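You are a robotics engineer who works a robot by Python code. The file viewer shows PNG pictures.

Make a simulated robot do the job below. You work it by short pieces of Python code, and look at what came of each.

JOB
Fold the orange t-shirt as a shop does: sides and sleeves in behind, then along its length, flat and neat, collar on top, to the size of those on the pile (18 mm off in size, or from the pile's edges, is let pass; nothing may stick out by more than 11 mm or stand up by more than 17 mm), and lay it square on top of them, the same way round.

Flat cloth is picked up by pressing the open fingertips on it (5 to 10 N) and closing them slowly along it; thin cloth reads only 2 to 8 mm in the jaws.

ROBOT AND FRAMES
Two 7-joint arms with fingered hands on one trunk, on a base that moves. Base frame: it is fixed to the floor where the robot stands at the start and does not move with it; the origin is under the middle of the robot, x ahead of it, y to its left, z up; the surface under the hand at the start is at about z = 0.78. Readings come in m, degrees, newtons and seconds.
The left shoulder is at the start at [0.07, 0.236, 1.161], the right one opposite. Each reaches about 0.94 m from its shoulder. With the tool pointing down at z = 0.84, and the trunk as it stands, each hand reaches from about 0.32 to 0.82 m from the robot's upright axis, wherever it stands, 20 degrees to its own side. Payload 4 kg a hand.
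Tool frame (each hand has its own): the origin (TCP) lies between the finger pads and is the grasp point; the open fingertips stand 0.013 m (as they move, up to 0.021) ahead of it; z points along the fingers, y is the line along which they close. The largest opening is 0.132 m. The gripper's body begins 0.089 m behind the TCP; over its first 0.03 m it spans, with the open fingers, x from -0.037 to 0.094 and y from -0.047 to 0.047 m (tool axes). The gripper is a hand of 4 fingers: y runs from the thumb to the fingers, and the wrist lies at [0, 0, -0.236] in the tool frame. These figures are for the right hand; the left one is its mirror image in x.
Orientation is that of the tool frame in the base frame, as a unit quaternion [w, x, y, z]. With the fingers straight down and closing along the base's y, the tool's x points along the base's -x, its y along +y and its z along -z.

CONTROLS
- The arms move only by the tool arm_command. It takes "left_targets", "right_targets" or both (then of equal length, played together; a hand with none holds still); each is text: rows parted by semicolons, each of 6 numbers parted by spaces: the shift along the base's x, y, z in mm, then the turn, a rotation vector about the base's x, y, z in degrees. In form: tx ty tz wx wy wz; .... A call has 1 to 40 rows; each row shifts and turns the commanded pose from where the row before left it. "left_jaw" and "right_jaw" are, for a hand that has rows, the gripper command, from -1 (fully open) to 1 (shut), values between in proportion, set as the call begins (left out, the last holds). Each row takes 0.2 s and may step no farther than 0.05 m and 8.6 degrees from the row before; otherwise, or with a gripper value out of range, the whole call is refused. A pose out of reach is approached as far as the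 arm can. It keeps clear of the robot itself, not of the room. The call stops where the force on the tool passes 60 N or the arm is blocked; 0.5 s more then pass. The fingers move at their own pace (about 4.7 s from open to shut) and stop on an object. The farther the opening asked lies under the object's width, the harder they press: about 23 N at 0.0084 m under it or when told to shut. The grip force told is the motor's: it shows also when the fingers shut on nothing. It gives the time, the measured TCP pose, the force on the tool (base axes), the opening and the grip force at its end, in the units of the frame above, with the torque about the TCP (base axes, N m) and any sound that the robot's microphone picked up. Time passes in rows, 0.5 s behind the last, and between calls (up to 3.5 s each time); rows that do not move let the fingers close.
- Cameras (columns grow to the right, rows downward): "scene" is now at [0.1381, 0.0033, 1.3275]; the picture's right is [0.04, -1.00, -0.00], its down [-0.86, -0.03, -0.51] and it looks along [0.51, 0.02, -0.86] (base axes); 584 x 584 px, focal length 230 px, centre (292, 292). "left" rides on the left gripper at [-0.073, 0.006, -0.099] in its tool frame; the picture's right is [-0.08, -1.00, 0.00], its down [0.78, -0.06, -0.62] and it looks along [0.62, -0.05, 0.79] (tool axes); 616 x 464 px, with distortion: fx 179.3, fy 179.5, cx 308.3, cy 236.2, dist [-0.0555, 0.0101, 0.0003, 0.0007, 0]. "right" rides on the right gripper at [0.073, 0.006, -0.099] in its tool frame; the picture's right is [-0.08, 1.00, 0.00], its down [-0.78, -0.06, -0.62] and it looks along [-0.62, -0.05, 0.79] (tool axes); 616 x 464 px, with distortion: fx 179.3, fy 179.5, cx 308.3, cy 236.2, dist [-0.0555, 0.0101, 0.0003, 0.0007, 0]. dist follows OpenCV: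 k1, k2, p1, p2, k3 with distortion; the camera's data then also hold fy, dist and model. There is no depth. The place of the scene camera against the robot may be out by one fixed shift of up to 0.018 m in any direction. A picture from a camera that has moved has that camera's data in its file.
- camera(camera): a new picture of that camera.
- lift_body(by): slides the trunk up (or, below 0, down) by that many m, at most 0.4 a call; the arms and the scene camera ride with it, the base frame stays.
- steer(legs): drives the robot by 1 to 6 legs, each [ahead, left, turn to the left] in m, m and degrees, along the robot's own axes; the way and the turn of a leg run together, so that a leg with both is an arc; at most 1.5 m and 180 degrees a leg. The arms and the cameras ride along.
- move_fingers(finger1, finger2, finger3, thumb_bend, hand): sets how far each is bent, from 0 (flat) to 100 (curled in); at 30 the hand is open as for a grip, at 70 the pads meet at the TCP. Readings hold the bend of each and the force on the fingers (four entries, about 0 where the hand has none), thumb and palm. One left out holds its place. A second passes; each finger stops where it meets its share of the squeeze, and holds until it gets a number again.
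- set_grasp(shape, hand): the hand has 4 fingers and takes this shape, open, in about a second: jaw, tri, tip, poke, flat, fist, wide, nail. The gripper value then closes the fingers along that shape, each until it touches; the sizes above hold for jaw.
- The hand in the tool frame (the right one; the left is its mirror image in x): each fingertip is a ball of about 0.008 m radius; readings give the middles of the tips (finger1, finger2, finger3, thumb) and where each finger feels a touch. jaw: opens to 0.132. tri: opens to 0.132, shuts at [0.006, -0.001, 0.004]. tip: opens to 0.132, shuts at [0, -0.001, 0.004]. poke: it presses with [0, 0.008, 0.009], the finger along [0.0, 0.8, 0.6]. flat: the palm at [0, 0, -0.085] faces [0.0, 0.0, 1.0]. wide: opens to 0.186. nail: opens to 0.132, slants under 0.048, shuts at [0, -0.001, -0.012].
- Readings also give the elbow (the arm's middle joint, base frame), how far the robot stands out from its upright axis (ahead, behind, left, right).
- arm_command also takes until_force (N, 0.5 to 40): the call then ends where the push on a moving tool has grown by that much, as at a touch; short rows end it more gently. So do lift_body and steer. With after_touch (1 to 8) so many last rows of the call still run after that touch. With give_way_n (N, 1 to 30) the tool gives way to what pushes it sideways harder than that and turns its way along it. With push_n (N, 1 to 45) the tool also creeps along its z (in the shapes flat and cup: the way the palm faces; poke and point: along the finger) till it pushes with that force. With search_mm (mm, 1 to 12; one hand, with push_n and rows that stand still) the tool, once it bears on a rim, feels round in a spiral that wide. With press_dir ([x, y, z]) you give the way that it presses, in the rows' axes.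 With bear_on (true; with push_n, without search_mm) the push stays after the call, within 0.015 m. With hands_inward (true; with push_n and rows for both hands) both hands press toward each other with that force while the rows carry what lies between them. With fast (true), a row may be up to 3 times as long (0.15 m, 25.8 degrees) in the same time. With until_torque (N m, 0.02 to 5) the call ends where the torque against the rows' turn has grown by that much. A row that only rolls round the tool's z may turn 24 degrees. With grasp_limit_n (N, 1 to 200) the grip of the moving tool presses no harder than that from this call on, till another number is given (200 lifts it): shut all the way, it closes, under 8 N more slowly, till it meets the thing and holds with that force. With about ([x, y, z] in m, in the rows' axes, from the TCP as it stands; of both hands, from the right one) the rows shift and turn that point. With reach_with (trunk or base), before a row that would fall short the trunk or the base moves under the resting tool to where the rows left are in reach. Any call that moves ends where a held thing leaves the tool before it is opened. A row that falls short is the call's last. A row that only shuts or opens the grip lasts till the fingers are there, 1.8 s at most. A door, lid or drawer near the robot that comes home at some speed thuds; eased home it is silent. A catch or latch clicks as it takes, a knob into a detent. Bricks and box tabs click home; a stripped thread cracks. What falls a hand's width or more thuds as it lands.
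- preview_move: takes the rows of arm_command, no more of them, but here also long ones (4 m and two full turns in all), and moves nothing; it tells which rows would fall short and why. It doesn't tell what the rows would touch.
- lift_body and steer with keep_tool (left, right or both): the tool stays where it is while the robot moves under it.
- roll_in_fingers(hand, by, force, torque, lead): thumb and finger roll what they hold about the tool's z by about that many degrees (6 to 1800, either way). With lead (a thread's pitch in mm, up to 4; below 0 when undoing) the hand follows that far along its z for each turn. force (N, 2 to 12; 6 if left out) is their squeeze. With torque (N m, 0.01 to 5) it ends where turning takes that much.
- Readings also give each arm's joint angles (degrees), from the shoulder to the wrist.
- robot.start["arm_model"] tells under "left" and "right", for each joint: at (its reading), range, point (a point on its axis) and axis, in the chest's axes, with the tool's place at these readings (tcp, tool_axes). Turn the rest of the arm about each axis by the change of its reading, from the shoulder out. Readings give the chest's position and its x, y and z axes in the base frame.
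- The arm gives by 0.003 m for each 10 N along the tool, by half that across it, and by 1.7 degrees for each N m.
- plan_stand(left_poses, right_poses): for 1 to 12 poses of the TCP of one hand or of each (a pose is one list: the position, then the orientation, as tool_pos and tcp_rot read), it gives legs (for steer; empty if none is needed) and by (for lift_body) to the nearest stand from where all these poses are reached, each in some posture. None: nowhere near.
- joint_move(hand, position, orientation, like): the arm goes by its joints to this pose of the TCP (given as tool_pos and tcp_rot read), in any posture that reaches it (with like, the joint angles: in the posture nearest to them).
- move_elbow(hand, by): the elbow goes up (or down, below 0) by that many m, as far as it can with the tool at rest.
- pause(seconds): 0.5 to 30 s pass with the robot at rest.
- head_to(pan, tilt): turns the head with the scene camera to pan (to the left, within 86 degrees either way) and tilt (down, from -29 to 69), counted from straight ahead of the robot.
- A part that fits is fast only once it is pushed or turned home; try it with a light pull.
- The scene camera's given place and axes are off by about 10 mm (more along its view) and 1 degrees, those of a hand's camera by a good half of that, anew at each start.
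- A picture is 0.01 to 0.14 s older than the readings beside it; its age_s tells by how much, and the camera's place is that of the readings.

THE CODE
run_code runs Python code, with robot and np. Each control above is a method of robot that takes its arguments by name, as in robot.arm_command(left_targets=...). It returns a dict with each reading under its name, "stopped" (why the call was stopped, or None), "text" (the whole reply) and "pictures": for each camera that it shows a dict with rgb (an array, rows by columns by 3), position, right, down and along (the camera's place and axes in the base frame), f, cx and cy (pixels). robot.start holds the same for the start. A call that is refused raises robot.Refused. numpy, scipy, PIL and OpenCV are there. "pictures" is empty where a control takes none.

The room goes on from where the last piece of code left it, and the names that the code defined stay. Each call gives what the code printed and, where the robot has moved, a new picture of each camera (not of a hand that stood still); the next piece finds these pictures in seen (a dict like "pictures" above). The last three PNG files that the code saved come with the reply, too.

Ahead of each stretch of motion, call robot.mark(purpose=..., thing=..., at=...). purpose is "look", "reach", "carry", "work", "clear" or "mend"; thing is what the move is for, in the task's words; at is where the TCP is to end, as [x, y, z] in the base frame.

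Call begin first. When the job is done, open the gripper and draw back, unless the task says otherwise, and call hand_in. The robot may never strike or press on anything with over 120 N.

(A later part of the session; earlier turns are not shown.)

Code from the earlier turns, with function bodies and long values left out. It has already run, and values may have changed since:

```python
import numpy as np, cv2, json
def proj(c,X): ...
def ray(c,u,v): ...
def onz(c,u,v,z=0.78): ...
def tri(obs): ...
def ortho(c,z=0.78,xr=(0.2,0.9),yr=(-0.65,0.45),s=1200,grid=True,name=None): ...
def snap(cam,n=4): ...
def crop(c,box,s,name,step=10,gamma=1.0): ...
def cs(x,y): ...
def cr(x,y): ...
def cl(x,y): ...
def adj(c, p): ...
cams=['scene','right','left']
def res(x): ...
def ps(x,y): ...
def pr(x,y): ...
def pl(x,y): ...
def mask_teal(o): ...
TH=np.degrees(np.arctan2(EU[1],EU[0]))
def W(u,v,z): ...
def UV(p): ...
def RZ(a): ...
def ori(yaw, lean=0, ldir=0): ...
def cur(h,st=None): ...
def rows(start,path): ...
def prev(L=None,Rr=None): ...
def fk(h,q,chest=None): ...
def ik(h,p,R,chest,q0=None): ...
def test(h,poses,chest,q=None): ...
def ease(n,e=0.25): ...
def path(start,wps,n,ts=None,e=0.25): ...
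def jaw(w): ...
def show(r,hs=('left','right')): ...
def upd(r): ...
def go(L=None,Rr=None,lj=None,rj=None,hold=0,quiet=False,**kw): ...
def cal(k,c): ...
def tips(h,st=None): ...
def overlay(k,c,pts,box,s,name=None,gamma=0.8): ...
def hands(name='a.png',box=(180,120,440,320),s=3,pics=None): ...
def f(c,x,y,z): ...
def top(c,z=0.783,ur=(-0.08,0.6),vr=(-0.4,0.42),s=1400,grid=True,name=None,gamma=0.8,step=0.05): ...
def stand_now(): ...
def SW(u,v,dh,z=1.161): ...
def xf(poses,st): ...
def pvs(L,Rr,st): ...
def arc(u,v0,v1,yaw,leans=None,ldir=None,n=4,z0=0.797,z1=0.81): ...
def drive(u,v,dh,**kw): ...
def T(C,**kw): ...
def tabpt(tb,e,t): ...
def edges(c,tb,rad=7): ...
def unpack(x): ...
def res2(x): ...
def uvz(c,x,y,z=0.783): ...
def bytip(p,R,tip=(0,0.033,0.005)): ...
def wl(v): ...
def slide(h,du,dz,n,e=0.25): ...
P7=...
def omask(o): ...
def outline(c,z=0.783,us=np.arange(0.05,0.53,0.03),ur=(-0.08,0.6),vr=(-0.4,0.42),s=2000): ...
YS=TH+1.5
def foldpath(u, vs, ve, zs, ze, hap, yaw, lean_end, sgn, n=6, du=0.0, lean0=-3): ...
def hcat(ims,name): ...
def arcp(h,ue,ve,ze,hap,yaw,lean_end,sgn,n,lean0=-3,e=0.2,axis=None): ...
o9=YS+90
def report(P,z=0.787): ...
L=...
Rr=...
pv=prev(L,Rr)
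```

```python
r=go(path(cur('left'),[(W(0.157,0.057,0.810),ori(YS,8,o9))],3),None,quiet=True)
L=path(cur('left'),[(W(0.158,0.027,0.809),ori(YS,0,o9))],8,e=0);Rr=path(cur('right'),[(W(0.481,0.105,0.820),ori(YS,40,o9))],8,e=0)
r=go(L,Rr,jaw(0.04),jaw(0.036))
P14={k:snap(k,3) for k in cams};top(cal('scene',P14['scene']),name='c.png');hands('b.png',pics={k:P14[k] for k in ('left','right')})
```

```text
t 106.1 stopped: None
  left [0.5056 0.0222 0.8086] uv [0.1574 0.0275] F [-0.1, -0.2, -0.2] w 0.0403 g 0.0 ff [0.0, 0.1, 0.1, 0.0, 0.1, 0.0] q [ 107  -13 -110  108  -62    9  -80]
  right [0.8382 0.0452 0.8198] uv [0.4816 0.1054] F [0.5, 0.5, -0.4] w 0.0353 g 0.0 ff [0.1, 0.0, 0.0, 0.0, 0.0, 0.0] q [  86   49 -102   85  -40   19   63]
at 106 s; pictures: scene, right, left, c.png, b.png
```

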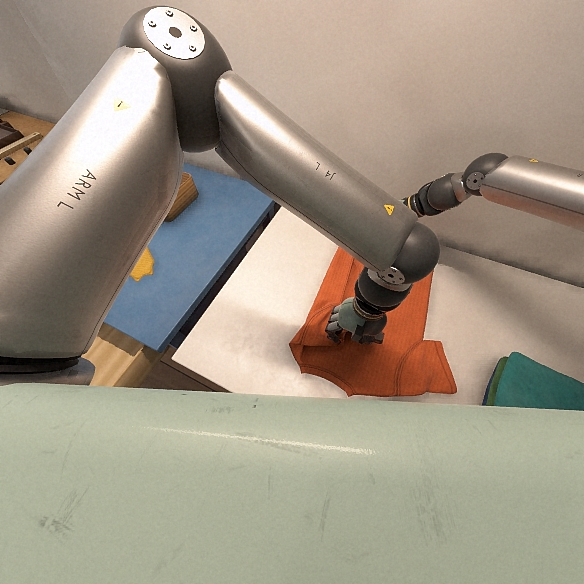

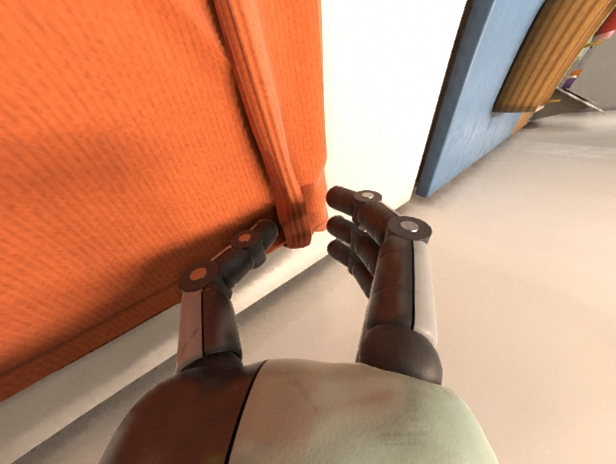

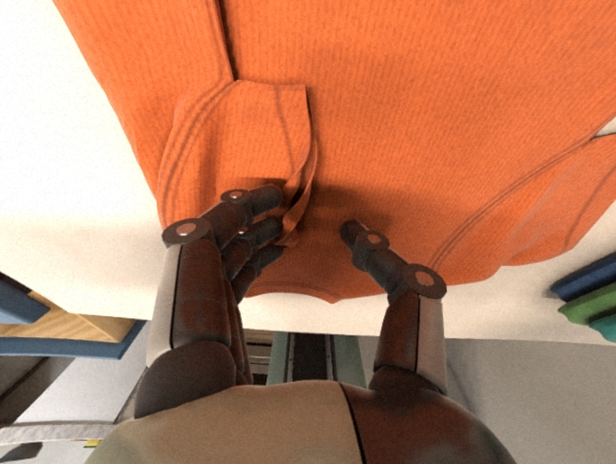

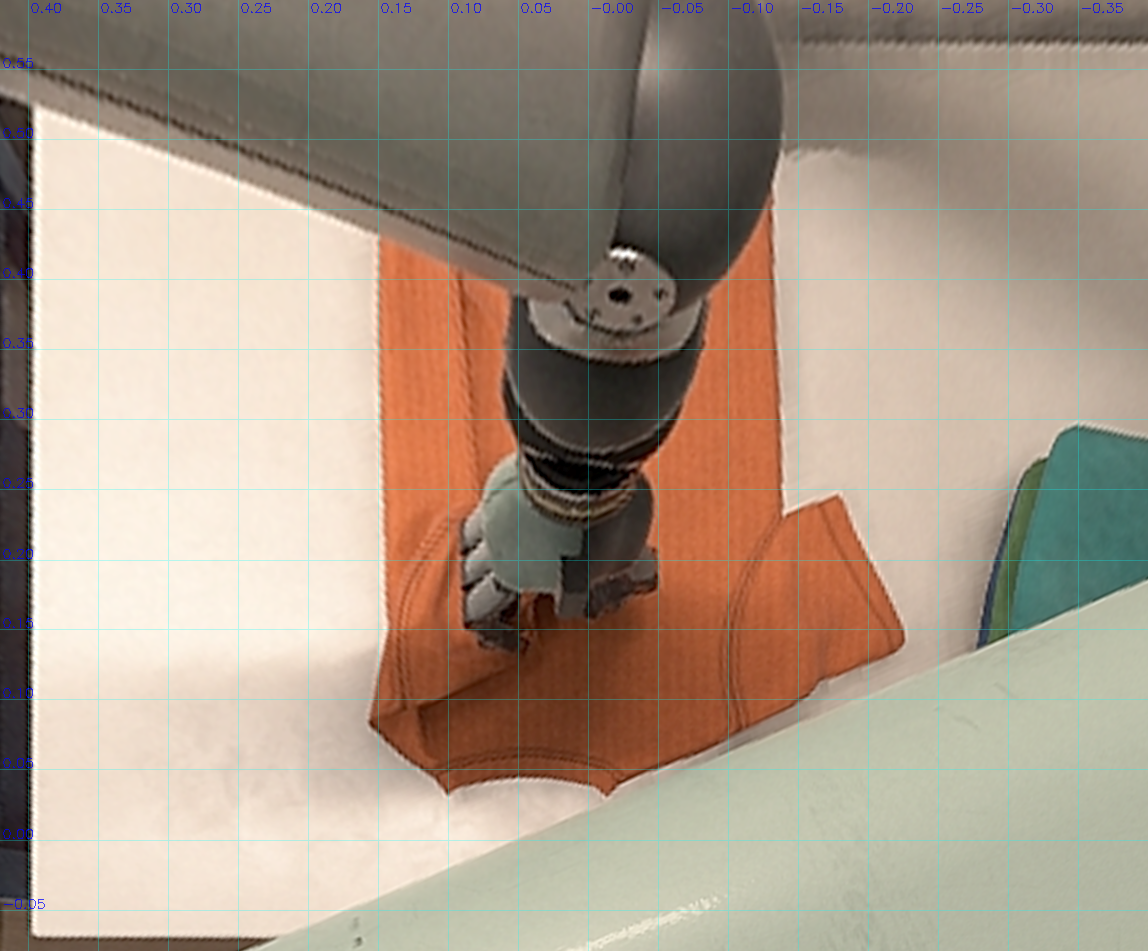

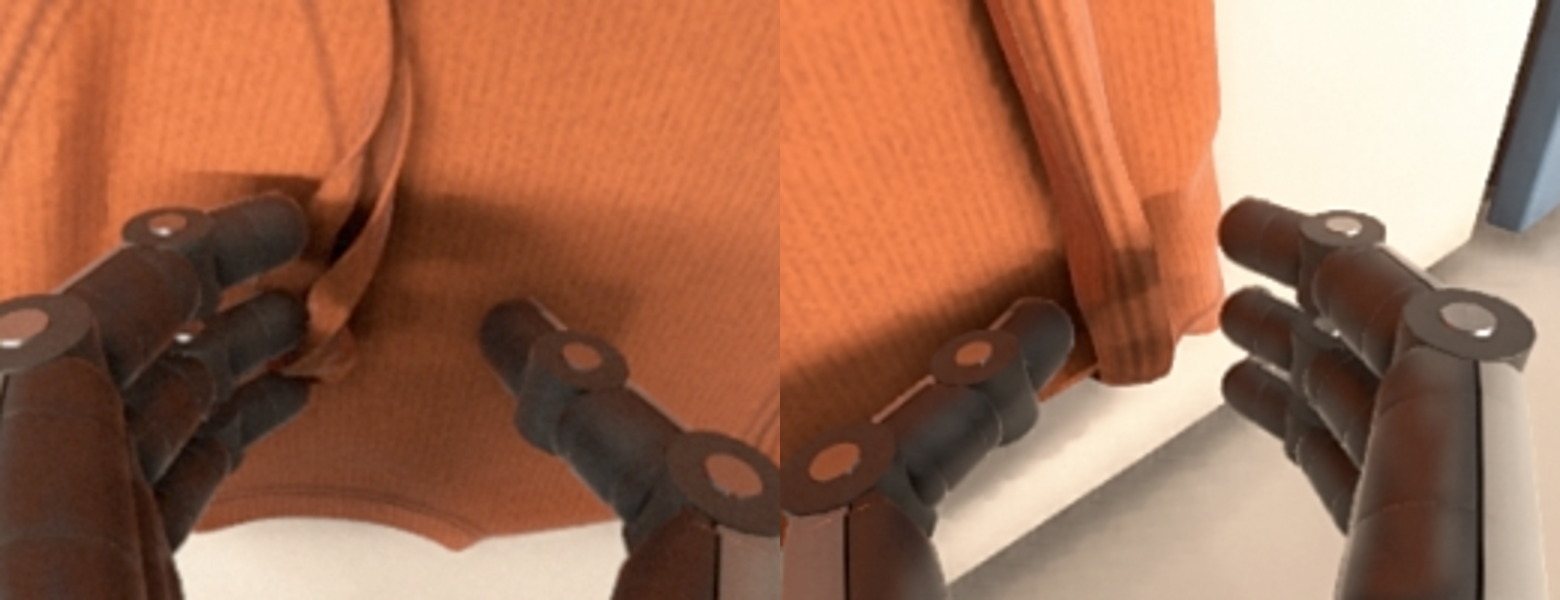

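```python
tpL=(0,0.028,0.005);tpR=(0,0.026,0.005)
L=path(cur('left'),[bytip(W(0.157,0.035,0.802),ori(YS,-5,o9),tpL),bytip(W(0.156,-0.005,0.802),ori(YS,-10,o9),tpL),bytip(W(0.156,-0.02,0.812),ori(YS,-12,o9),tpL)],12,ts=[0,0.35,0.8,1],e=0.15)
Rr=path(cur('right'),[bytip(W(0.481,0.120,0.809),ori(YS,10,o9),tpR),bytip(W(0.481,0.098,0.803),ori(YS,0,o9),tpR),bytip(W(0.482,0.062,0.803),ori(YS,-5,o9),tpR),bytip(W(0.482,0.05,0.81),ori(YS,-6,o9),tpR)],12,ts=[0,0.38,0.58,0.88,1],e=0.15)
pv=prev(L,Rr);print(pv['text'][:200])
if pv['text'].startswith('every'):
    r=go(L,Rr)
    P15={k:snap(k,3) for k in cams};top(cal('scene',P15['scene']),name='c.png');hands('b.png',pics={k:P15[k] for k in ('left','right')})
```

```text
every row is in reach
left fingertips at the last pose, as now bent (base frame): [[0.52, -0.028, 0.813], [0.497, -0.025, 0.812], [0.474, -0.021, 0.812], [0.489, -0.081, 0.825]]
right fingertips at th
t 109.1 stopped: None
  left [ 0.4929 -0.0508  0.8232] uv [ 0.157  -0.0466] F [-0.2, 0.0, -0.5] w 0.0403 g 0.0 ff [0.1, 0.1, 0.0, 0.0, 0.0, 0.0] q [ 104  -14 -106  106  -56    5  -80]
  right [ 0.8256 -0.0348  0.8171] uv [0.4825 0.0244] F [0.5, 0.5, 0.1] w 0.0353 g 0.1 ff [0.0, 0.0, 0.1, 0.0, 0.1, 0.0] q [ 102   25 -120   73  -75   15   67]
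at 109 s; pictures: scene, right, left, c.png, b.png
```

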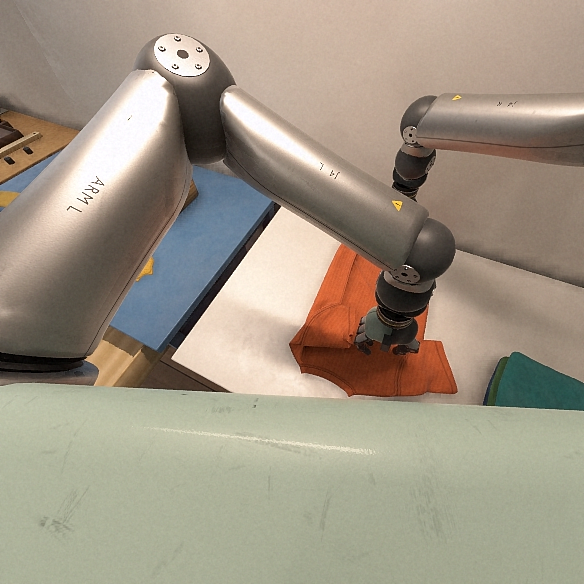

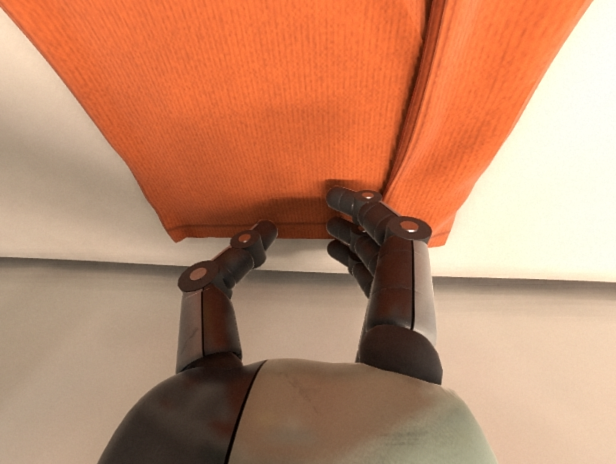

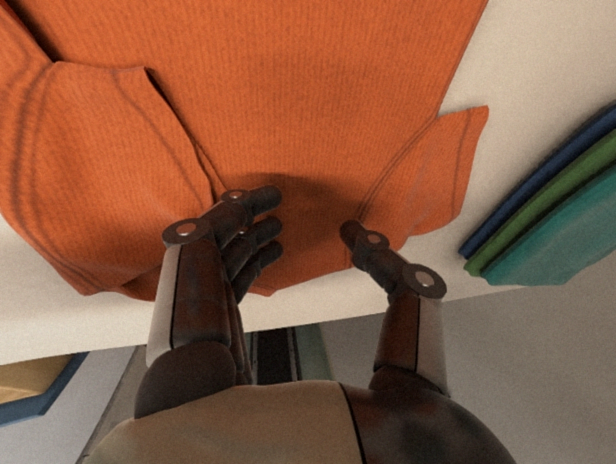

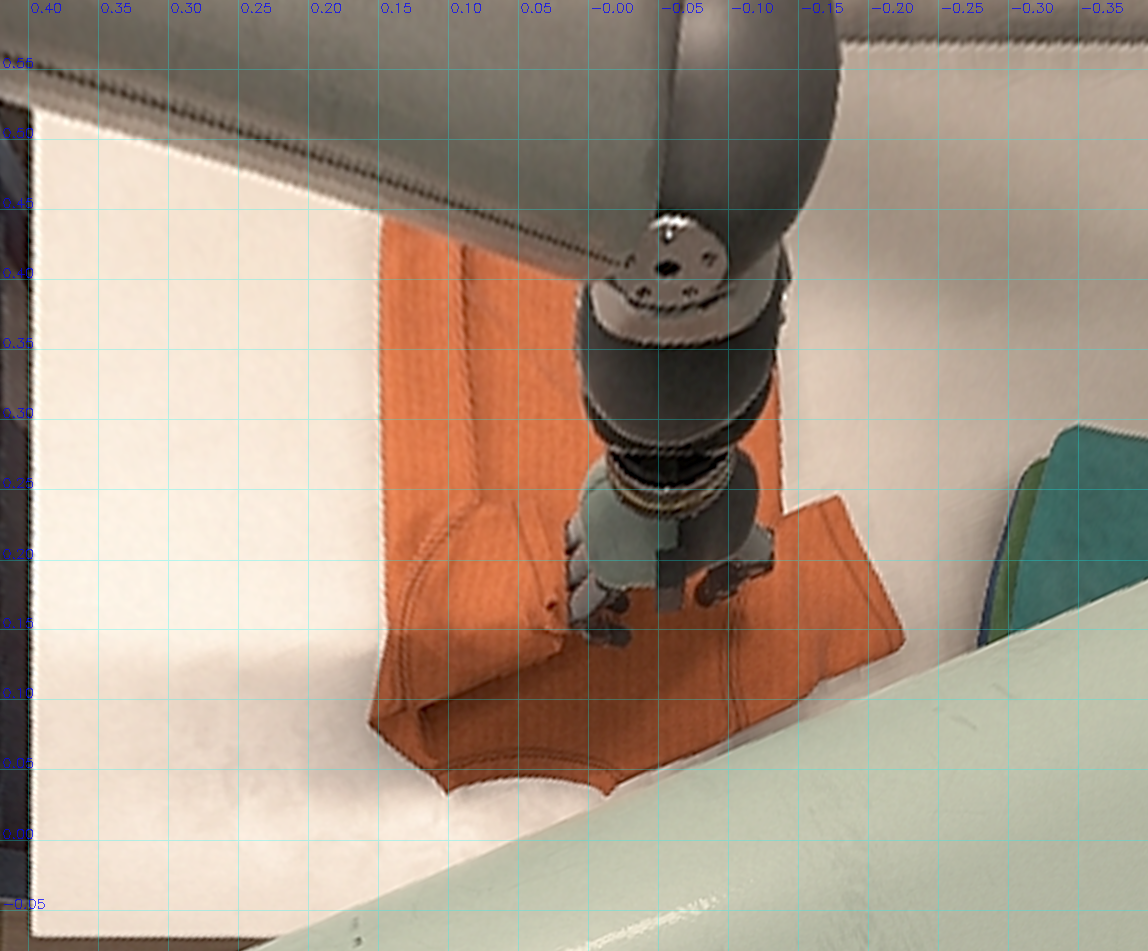

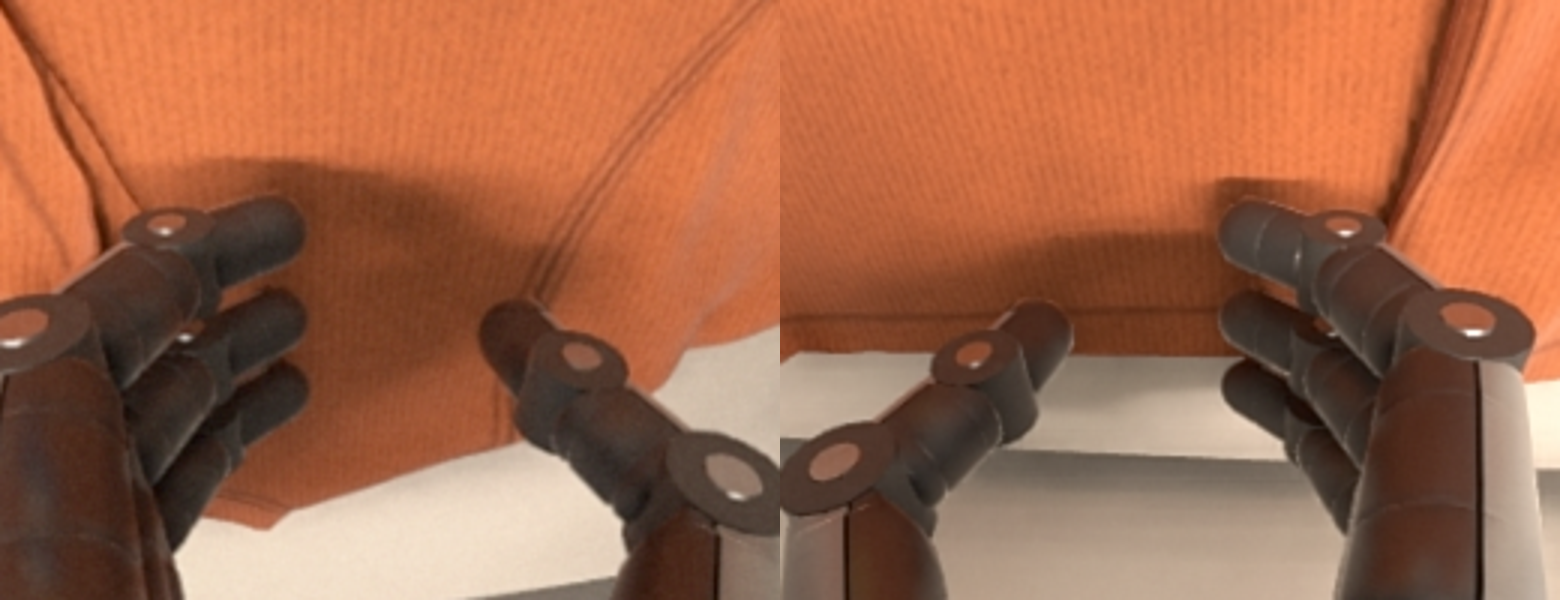

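```python
c=cal('left',P15['left']);p,R=cur('left')
def intool(c,px,p,R,xt):
    o,d=ray(c,*px);o=R.inv().apply(o-p);d=R.inv().apply(d);return o+d*(xt-o[0])/d[0]
for xt in (-0.031,-0.034): print('DIP',intool(c,(235,196),p,R,xt),'PIP',intool(c,(183,232),p,R,xt),'PIPedge',intool(c,(161,236),p,R,xt))
print('thumb',intool(c,(373,239),p,R,-0.011),intool(c,(424,282),p,R,-0.012))
cs_=cal('scene',P7['scene'])
top(cs_,z=0.825,ur=(0,0.35),vr=(-0.58,-0.15),s=2800,name='a.png',step=0.02)
YS2=TH+1.0+180
def pl_(u,pts,yaw,sgn): return [(W(u,v,z),ori(yaw,l,YS+90*sgn)) for v,z,l in pts]
near=pl_(0.165,[(-0.195,0.86,-3),(-0.195,0.796,-3),(-0.125,0.865,2),(-0.06,0.88,5),(-0.01,0.858,8),(0.025,0.812,10),(0.06,0.809,0),(0.125,0.82,-12)],YS2,-1)
far=pl_(0.485,[(-0.115,0.86,-3),(-0.115,0.796,-3),(-0.095,0.825,15),(-0.07,0.83,28),(-0.05,0.825,38),(-0.035,0.814,45),(-0.01,0.82,40),(0.06,0.812,-5)],YS2,-1)
def pre(h,first,st):
    # turn the hand the positive way round
    s=cur(h);t=xf([first],st)[0];return [(s[0]+[0,0,0.08],s[1]),((s[0]+t[0])/2+[0,0,0.08],RZ(90)*s[1])]
for stt in [(-0.185,0.02,-15),(-0.185,0.02,-22),(-0.185,-0.02,-12),(-0.185,-0.02,-18),(-0.185,-0.06,-10),(-0.2,0.0,-20)]:
    st=SW(*stt);L=xf(far,st);Rr=xf(near,st)
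    mL=[(cur('left')[0]+[0,0.15,0.08],cur('left')[1]),(W(0.35,0.2,0.92),ori(YS+100))];mR=[(W(0.42,-0.1,0.9),cur('right')[1]),(W(0.3,-0.15,0.92),ori(YS+100))]
    t=prev(mL+L,mR+Rr)['text'].split('\nleft fingertips')[0];print(stt,t[:420])
```

```text
DIP [-0.031   0.0414 -0.015 ] PIP [-0.031   0.0505 -0.0458] PIPedge [-0.031   0.0569 -0.0489]
DIP [-0.034   0.039  -0.0209] PIP [-0.034   0.0474 -0.0495] PIPedge [-0.034   0.0533 -0.0523]
thumb [-0.011  -0.034  -0.0171] [-0.012  -0.049  -0.0474]
(-0.185, 0.02, -15) every row is in reach
(-0.185, 0.02, -22) right hand would fall short: row 8 (row 8: the arm would meet the robot's body; short by 0.026 m and 1.0 degrees; the last pose is in reach with the trunk moved by -0.45 m; with reach_with the robot looks for a place from which the rows are in reach)
(-0.185, -0.02, -12) every row is in reach
(-0.185, -0.02, -18) right hand would fall short: row 8 (row 8: the arm would meet the robot's body; short by 0.039 m and 1.0 degrees; the last pose is in reach with the trunk moved by -0.45 m; with reach_with the robot looks for a place from which the rows are in reach)
(-0.185, -0.06, -10) right hand would fall short: row 8 (row 8: the arm would meet the robot's body; short by 0.028 m and 1.0 degrees; the last pose is in reach with the trunk moved by -0.45 m; with reach_with the robot looks for a place from which the rows are in reach)
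(-0.2, 0.0, -20) right hand would fall short: row 8 (row 8: the arm would meet the robot's body; short by 0.035 m and 1.0 degrees; the last pose is in reach with the trunk moved by -0.45 m; with reach_with the robot looks for a place from which the rows are in reach)
at 109 s; pictures: scene, a.png
```

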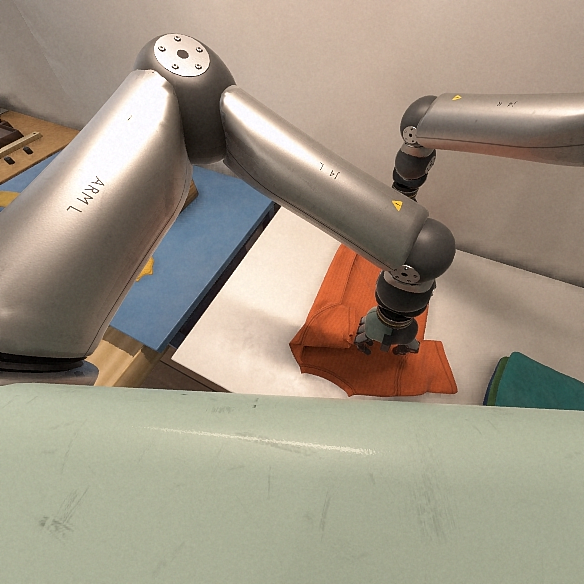

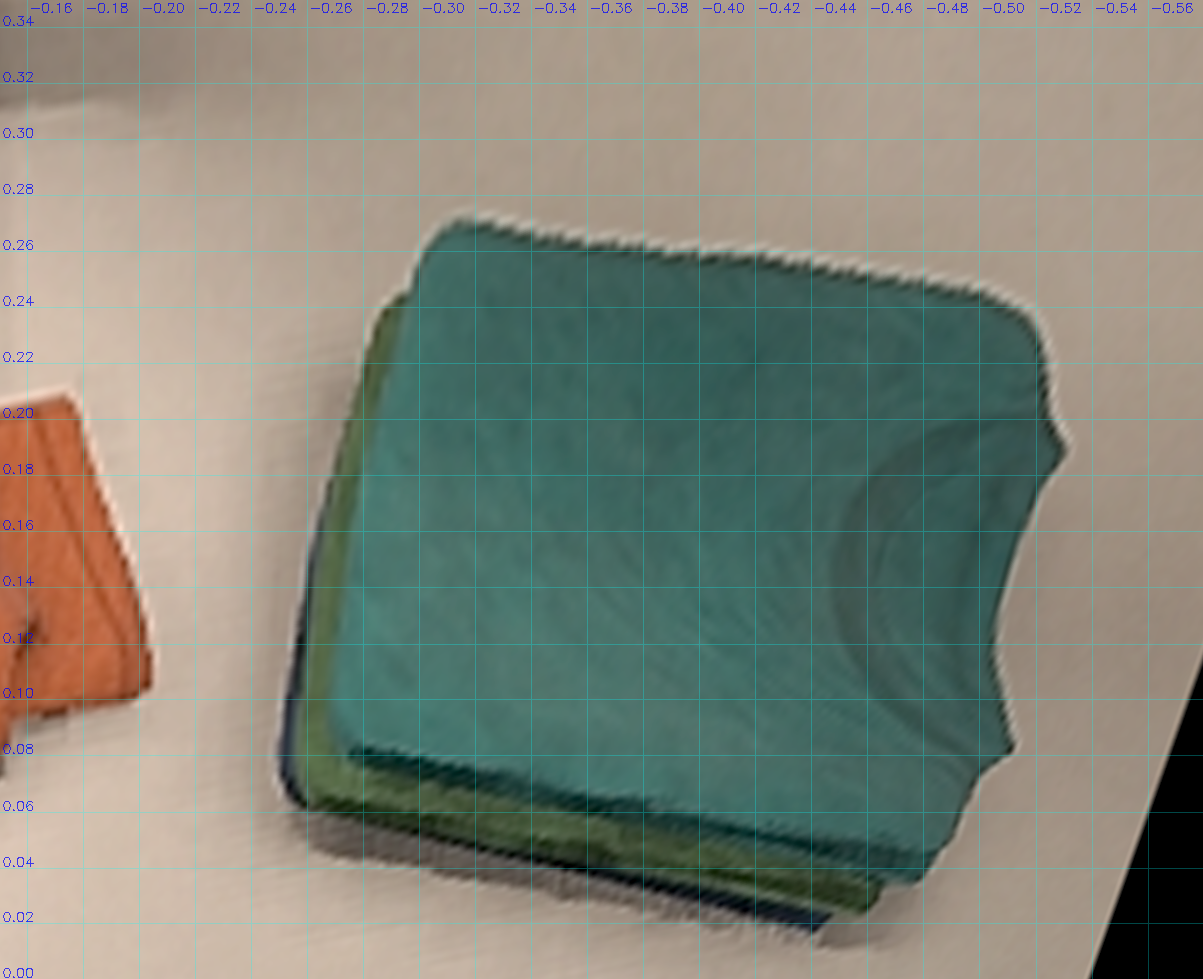

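```python
L=path(cur('left'),[(W(0.16,-0.03,0.87),ori(YS+10,-8,o9)),(W(0.22,0.24,0.92),ori(YS+90))],15,ts=[0,0.2,1],e=0.15)
Rr=path(cur('right'),[(W(0.475,0.015,0.865),ori(YS+10,-4,o9)),(W(0.36,-0.04,0.92),ori(YS+90))],15,ts=[0,0.2,1],e=0.15)
pv=prev(L,Rr);print(pv['text'][:200])
if pv['text'].startswith('every'):
    robot.mark(purpose='clear',thing='left side of the orange t-shirt',at=list(map(float,Rr[-1][0])))
    r=go(L,Rr,jaw(0.038),jaw(0.038))
    P16={k:snap(k,3) for k in cams};top(cal('scene',P16['scene']),name='c.png');report(P16)
```

```text
every row is in reach
left fingertips at the last pose, as now bent (base frame): [[0.578, 0.248, 0.915], [0.575, 0.226, 0.915], [0.572, 0.203, 0.915], [0.632, 0.217, 0.916]]
right fingertips at the l
t 112.4 stopped: None
  left [0.6027 0.2222 0.92  ] uv [0.22   0.2408] F [-0.4, -0.1, -0.1] w 0.0389 g 0.0 ff [0.1, 0.0, 0.0, 0.0, 0.1, 0.0] q [ 120   18 -112  112  -68   21  -18]
  right [ 0.694  -0.0774  0.9213] uv [ 0.3598 -0.0395] F [0.7, 0.2, -0.1] w 0.0366 g 0.0 ff [0.0, 0.0, 0.1, 0.0, 0.0, 0.0] q [ 127   45 -126  116  -72   19   -4]
scene
[[ 0.05   0.08   0.11   0.14   0.17   0.2    0.23   0.26   0.29   0.32   0.35   0.38   0.41   0.44   0.47   0.5  ]
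 [ 0.119  0.154  0.15   0.144  0.144  0.144  0.146  0.146  0.147  0.148  0.294  0.148  0.148  0.146  0.146  0.147]
 [-0.048 -0.117 -0.162 -0.223 -0.213 -0.198 -0.184 -0.136 -0.136 -0.135 -0.134 -0.132 -0.131 -0.13  -0.108 -0.118]]
right
[[ 0.05   0.08   0.11   0.14   0.17   0.2    0.23   0.26   0.29   0.32   0.35   0.38   0.41   0.44   0.47   0.5  ]
 [ 0.125  0.167  0.164  0.138  0.062  0.33   0.284  0.004 -0.002  0.156  0.157  0.158  0.159  0.159  0.152  0.075]
 [-0.028 -0.109 -0.157 -0.17  -0.174 -0.176 -0.178 -0.132 -0.13  -0.128 -0.127 -0.126 -0.125 -0.126 -0.124 -0.121]]
left
[[ 0.05   0.08   0.11   0.14   0.17   0.2    0.23   0.26   0.29   0.32   0.35   0.38   0.41   0.44   0.47   0.5    0.53 ]
 [-0.186 -0.084  0.135  0.034  0.126  0.143  0.144  0.146  0.128  0.074  0.059  0.148  0.146  0.147  0.148  0.149  0.123]
 [-0.4   -0.12  -0.181 -0.223 -0.219 -0.203 -0.192 -0.14  -0.143 -0.145 -0.145 -0.144 -0.142 -0.134 -0.207 -0.317 -0.4  ]]
at 112 s; pictures: scene, right, left, c.png
```

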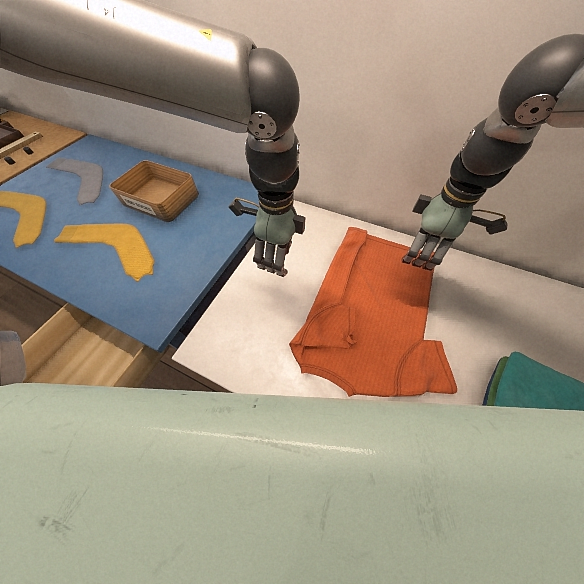

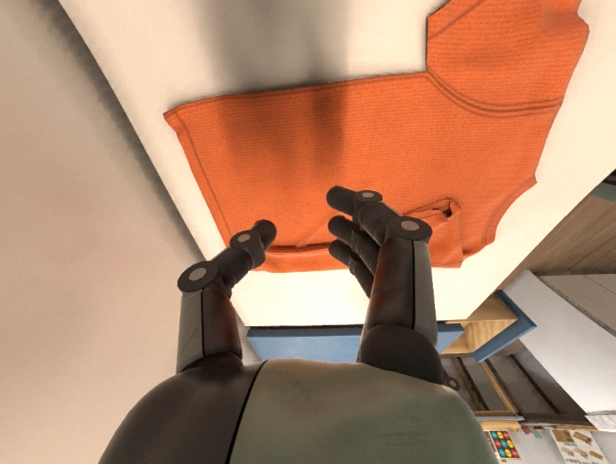

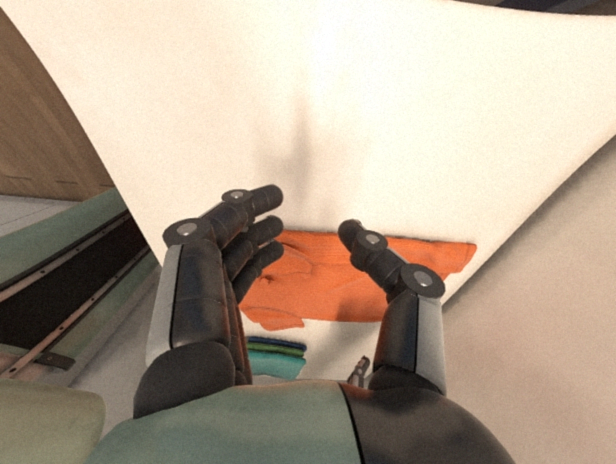

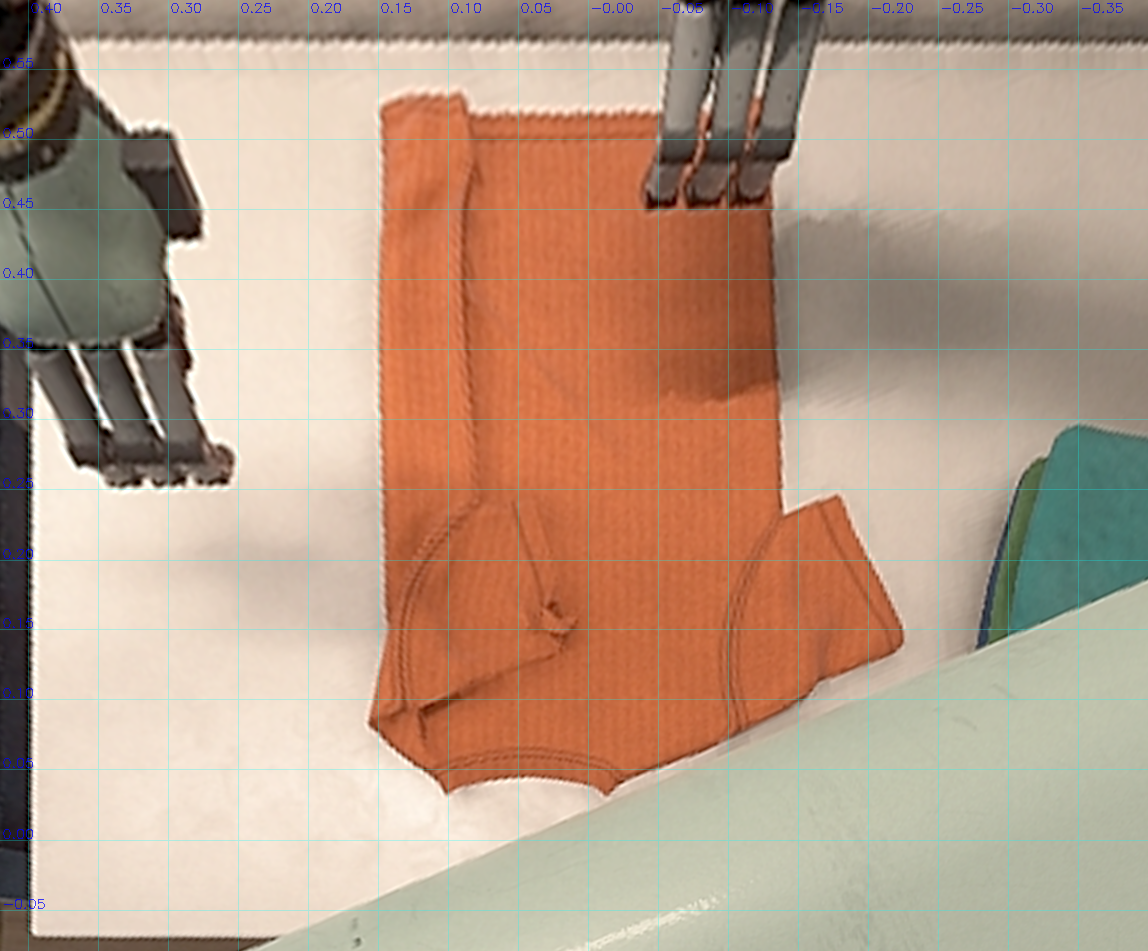

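```python
crop(P16['scene'],(275,290,385,400),10,'a.png',gamma=0.8)
crop(P16['right'],(390,160,550,290),8,'b.png',gamma=0.8)
crop(P16['left'],(230,210,490,340),5,'c.png',gamma=0.9)
```

```text
at 112 s; pictures: a.png, b.png, c.png
```

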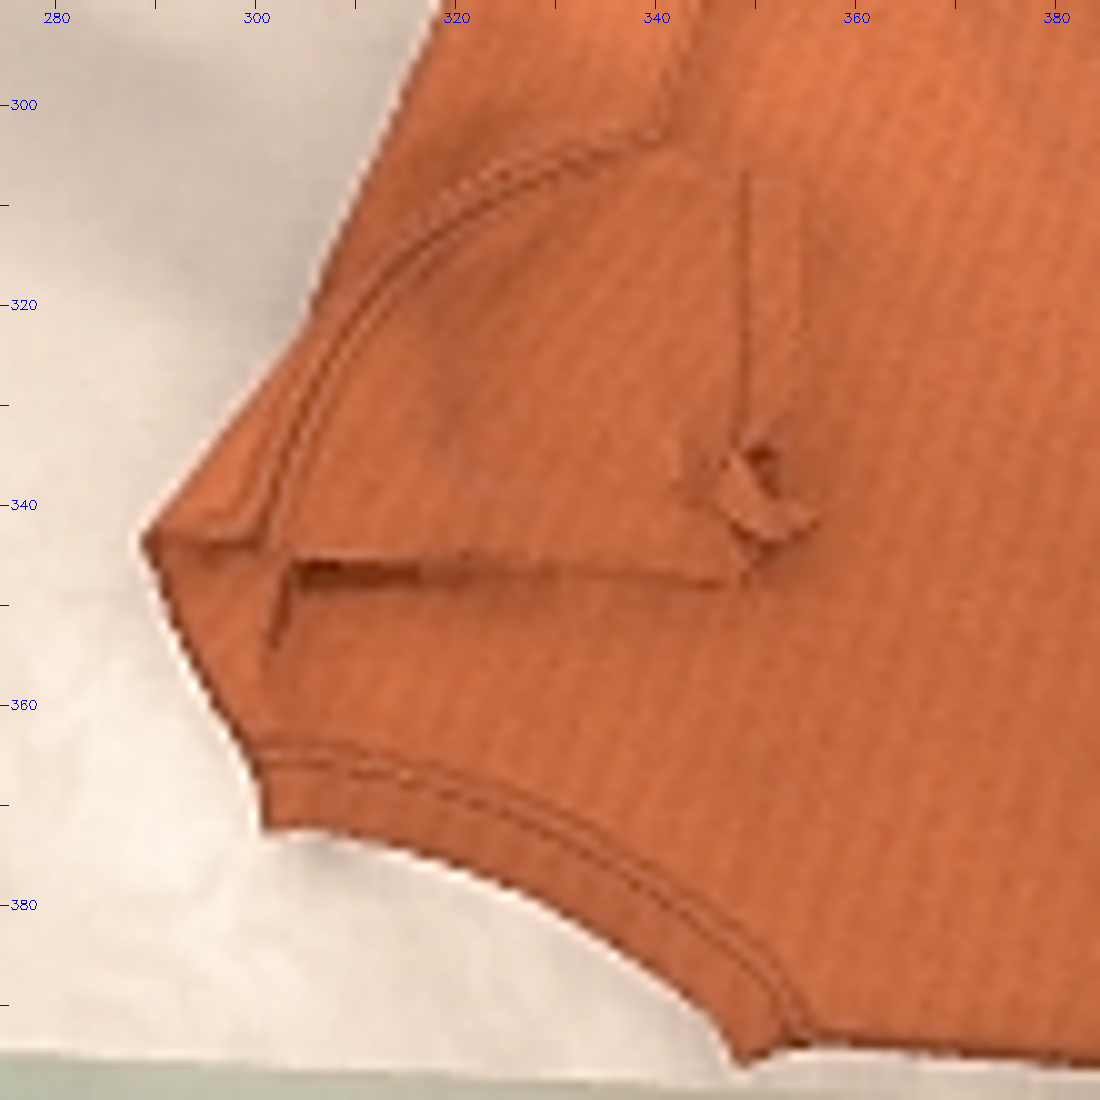

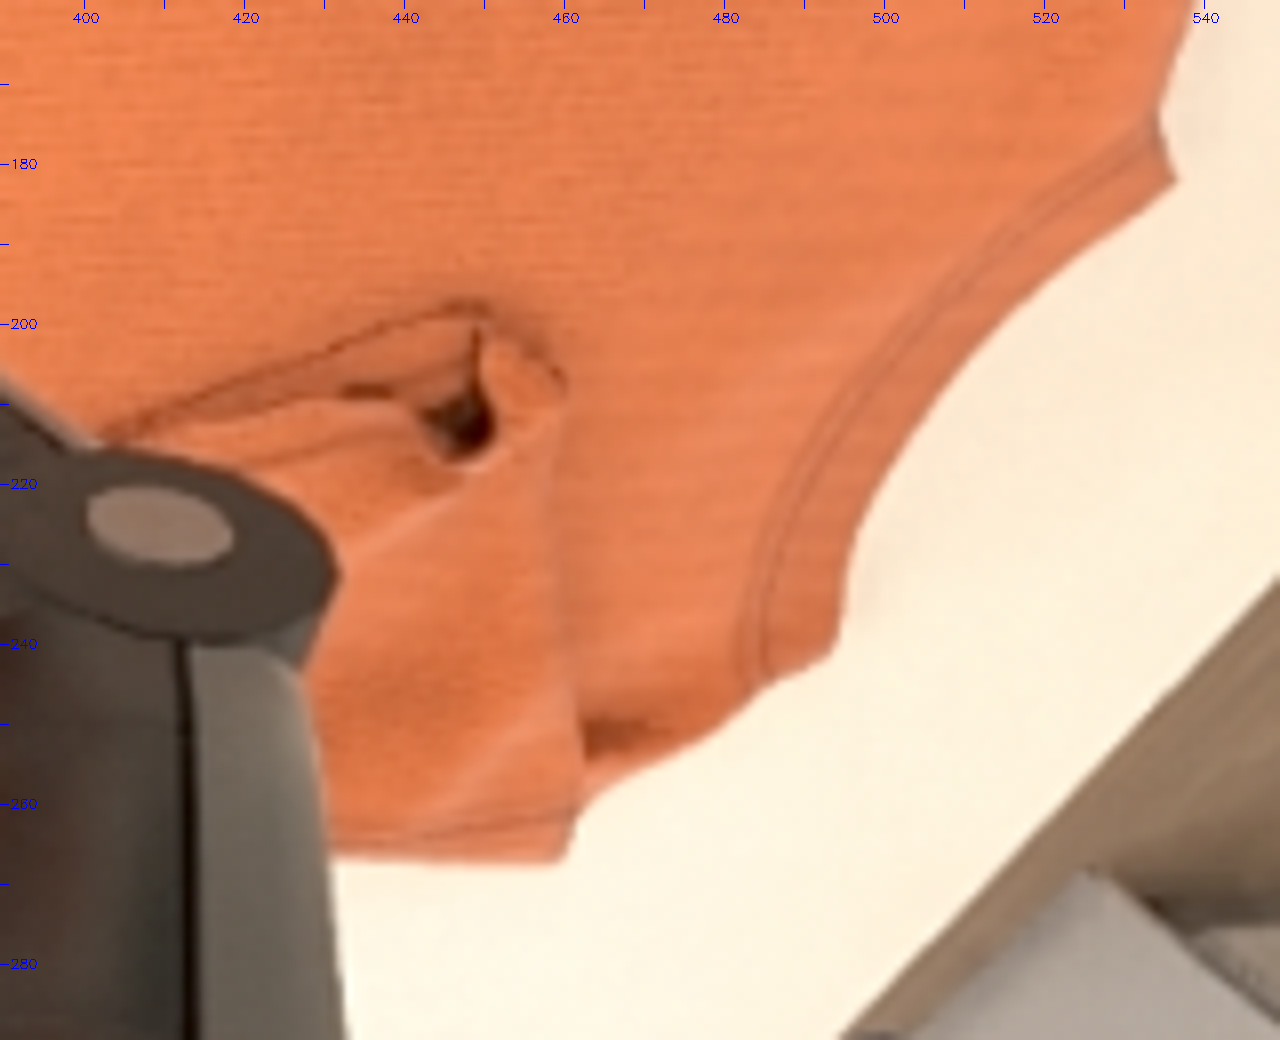

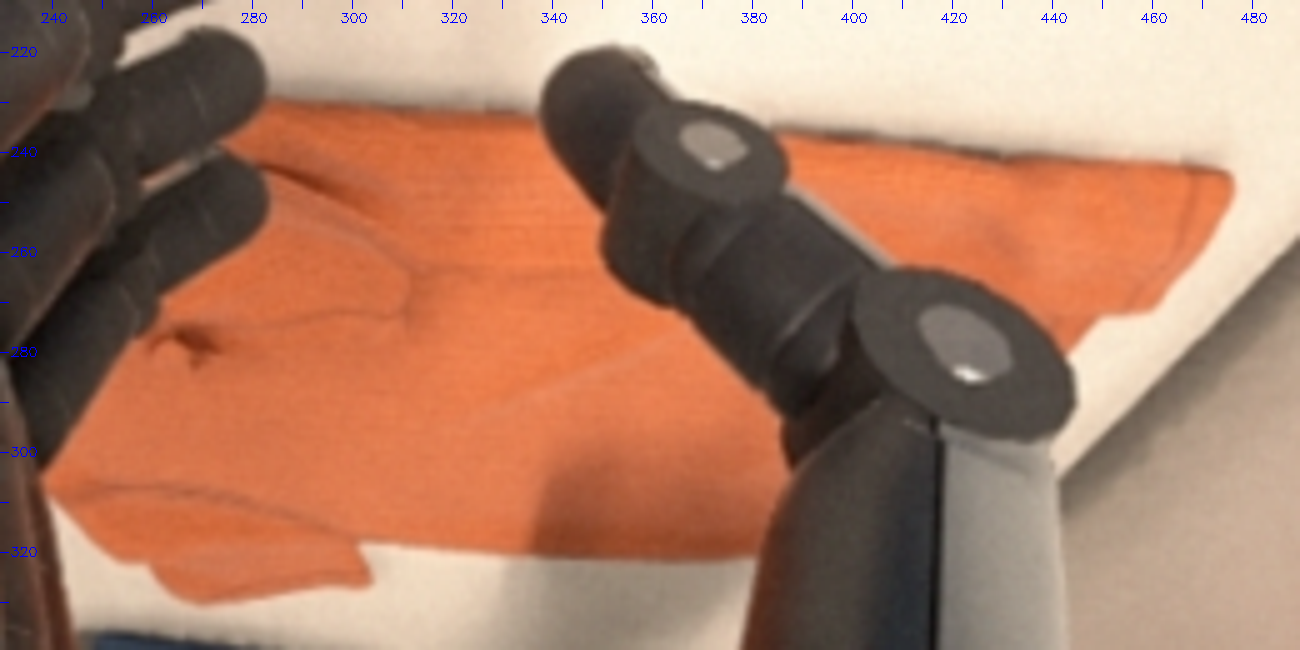

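```python
C16={k:cal(k,P16[k]) for k in cams}
print('peak',T(C16,scene=(288.5,343.5),right=(459.5,267)))
print('armhole top',T(C16,scene=(300,343),right=(461.5,261)))
print('colL',T(C16,scene=(301,372),right=(493.5,241.5)))
print('colR',T(C16,scene=(349,396),right=(536.5,182)))
print('cuffkink',T(C16,scene=(350.5,335),right=(448,213),left=(266,278)))
print('cufftip',T(C16,scene=(356,341.5),right=(449,198)))
print('hem flap',T(C16,scene=(349.5,228),left=(475.5,244)),T(C16,scene=(365,230),left=(461,271)))
```

```text
peak (array([0.0791, 0.1553, 0.7968]), [array([-0.1, -0.2]), array([ 0.2, -0.2])])
armhole top (array([0.0904, 0.1307, 0.8031]), [array([-0.3, -0.5]), array([ 0.5, -0.6])])
colL (array([0.0337, 0.1022, 0.7866]), [array([-0.2, -0.3]), array([ 0.4, -0.4])])
colR (array([ 0.0327, -0.0106,  0.7865]), [array([-1.2, -1.2]), array([ 2.6, -2.1])])
cuffkink (array([0.1571, 0.0293, 0.8001]), [array([-1.2,  0.7]), array([ 0.1, -0.3]), array([1.2, 1.2])])
cufftip (array([0.1555, 0.0102, 0.7885]), [array([-0.3, -0.4]), array([ 0.6, -0.8])])
hem flap (array([0.5227, 0.1434, 0.7814]), [array([ 0.1, -0.4]), array([-0.9, -0.3])]) (array([0.5136, 0.0935, 0.8014]), [array([ 0.1, -0.5]), array([-1. , -0.4])])
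at 112 s; pictures: none, as the robot has not moved
```

```python
Rb=ori(YS+110)
L=path(cur('left'),[(W(0.125,0.135,0.85),Rb),(W(0.116,0.122,0.806),Rb)],10,ts=[0,0.68,1])
L2=[(W(0.116,0.122-0.035*t,0.803),Rb) for t in np.r_[0.05,ease(6)*0.95+0.05]]
pv=prev(L+L2,None);print(pv['text'][:400])
if pv['text'].startswith('every'):
    robot.mark(purpose='mend',thing='smooth the left shoulder in',at=list(map(float,L2[-1][0])))
    r=go(L+L2,None,jaw(0.014))
    P17={k:snap(k,3) for k in cams};top(cal('scene',P17['scene']),z=0.79,name='c.png');crop(P17['right'],(390,160,550,290),8,'b.png',gamma=0.8)
```

```text
every row is in reach
left fingertips at the last pose, as now bent (base frame): [[0.444, 0.104, 0.798], [0.448, 0.082, 0.798], [0.453, 0.059, 0.798], [0.503, 0.093, 0.799]]
t 116.2 stopped: None
  left [0.4746 0.0868 0.8037] uv [0.1162 0.086 ] F [0.1, 0.1, -0.2] w 0.0142 g 0.0 ff [0.0, 0.0, 0.1, 0.0, 0.1, 0.1] q [ 104   -4 -110  121  -65    2   32]
  right [ 0.6941 -0.0775  0.9211] uv [ 0.3599 -0.0395] F [0.5, -0.1, 0.1] w 0.0366 g 0.1 ff [0.1, 0.0, 0.0, 0.0, 0.0, 0.1] q [ 127   45 -126  115  -72   19   -4]
at 116 s; pictures: scene, left, c.png, b.png
```

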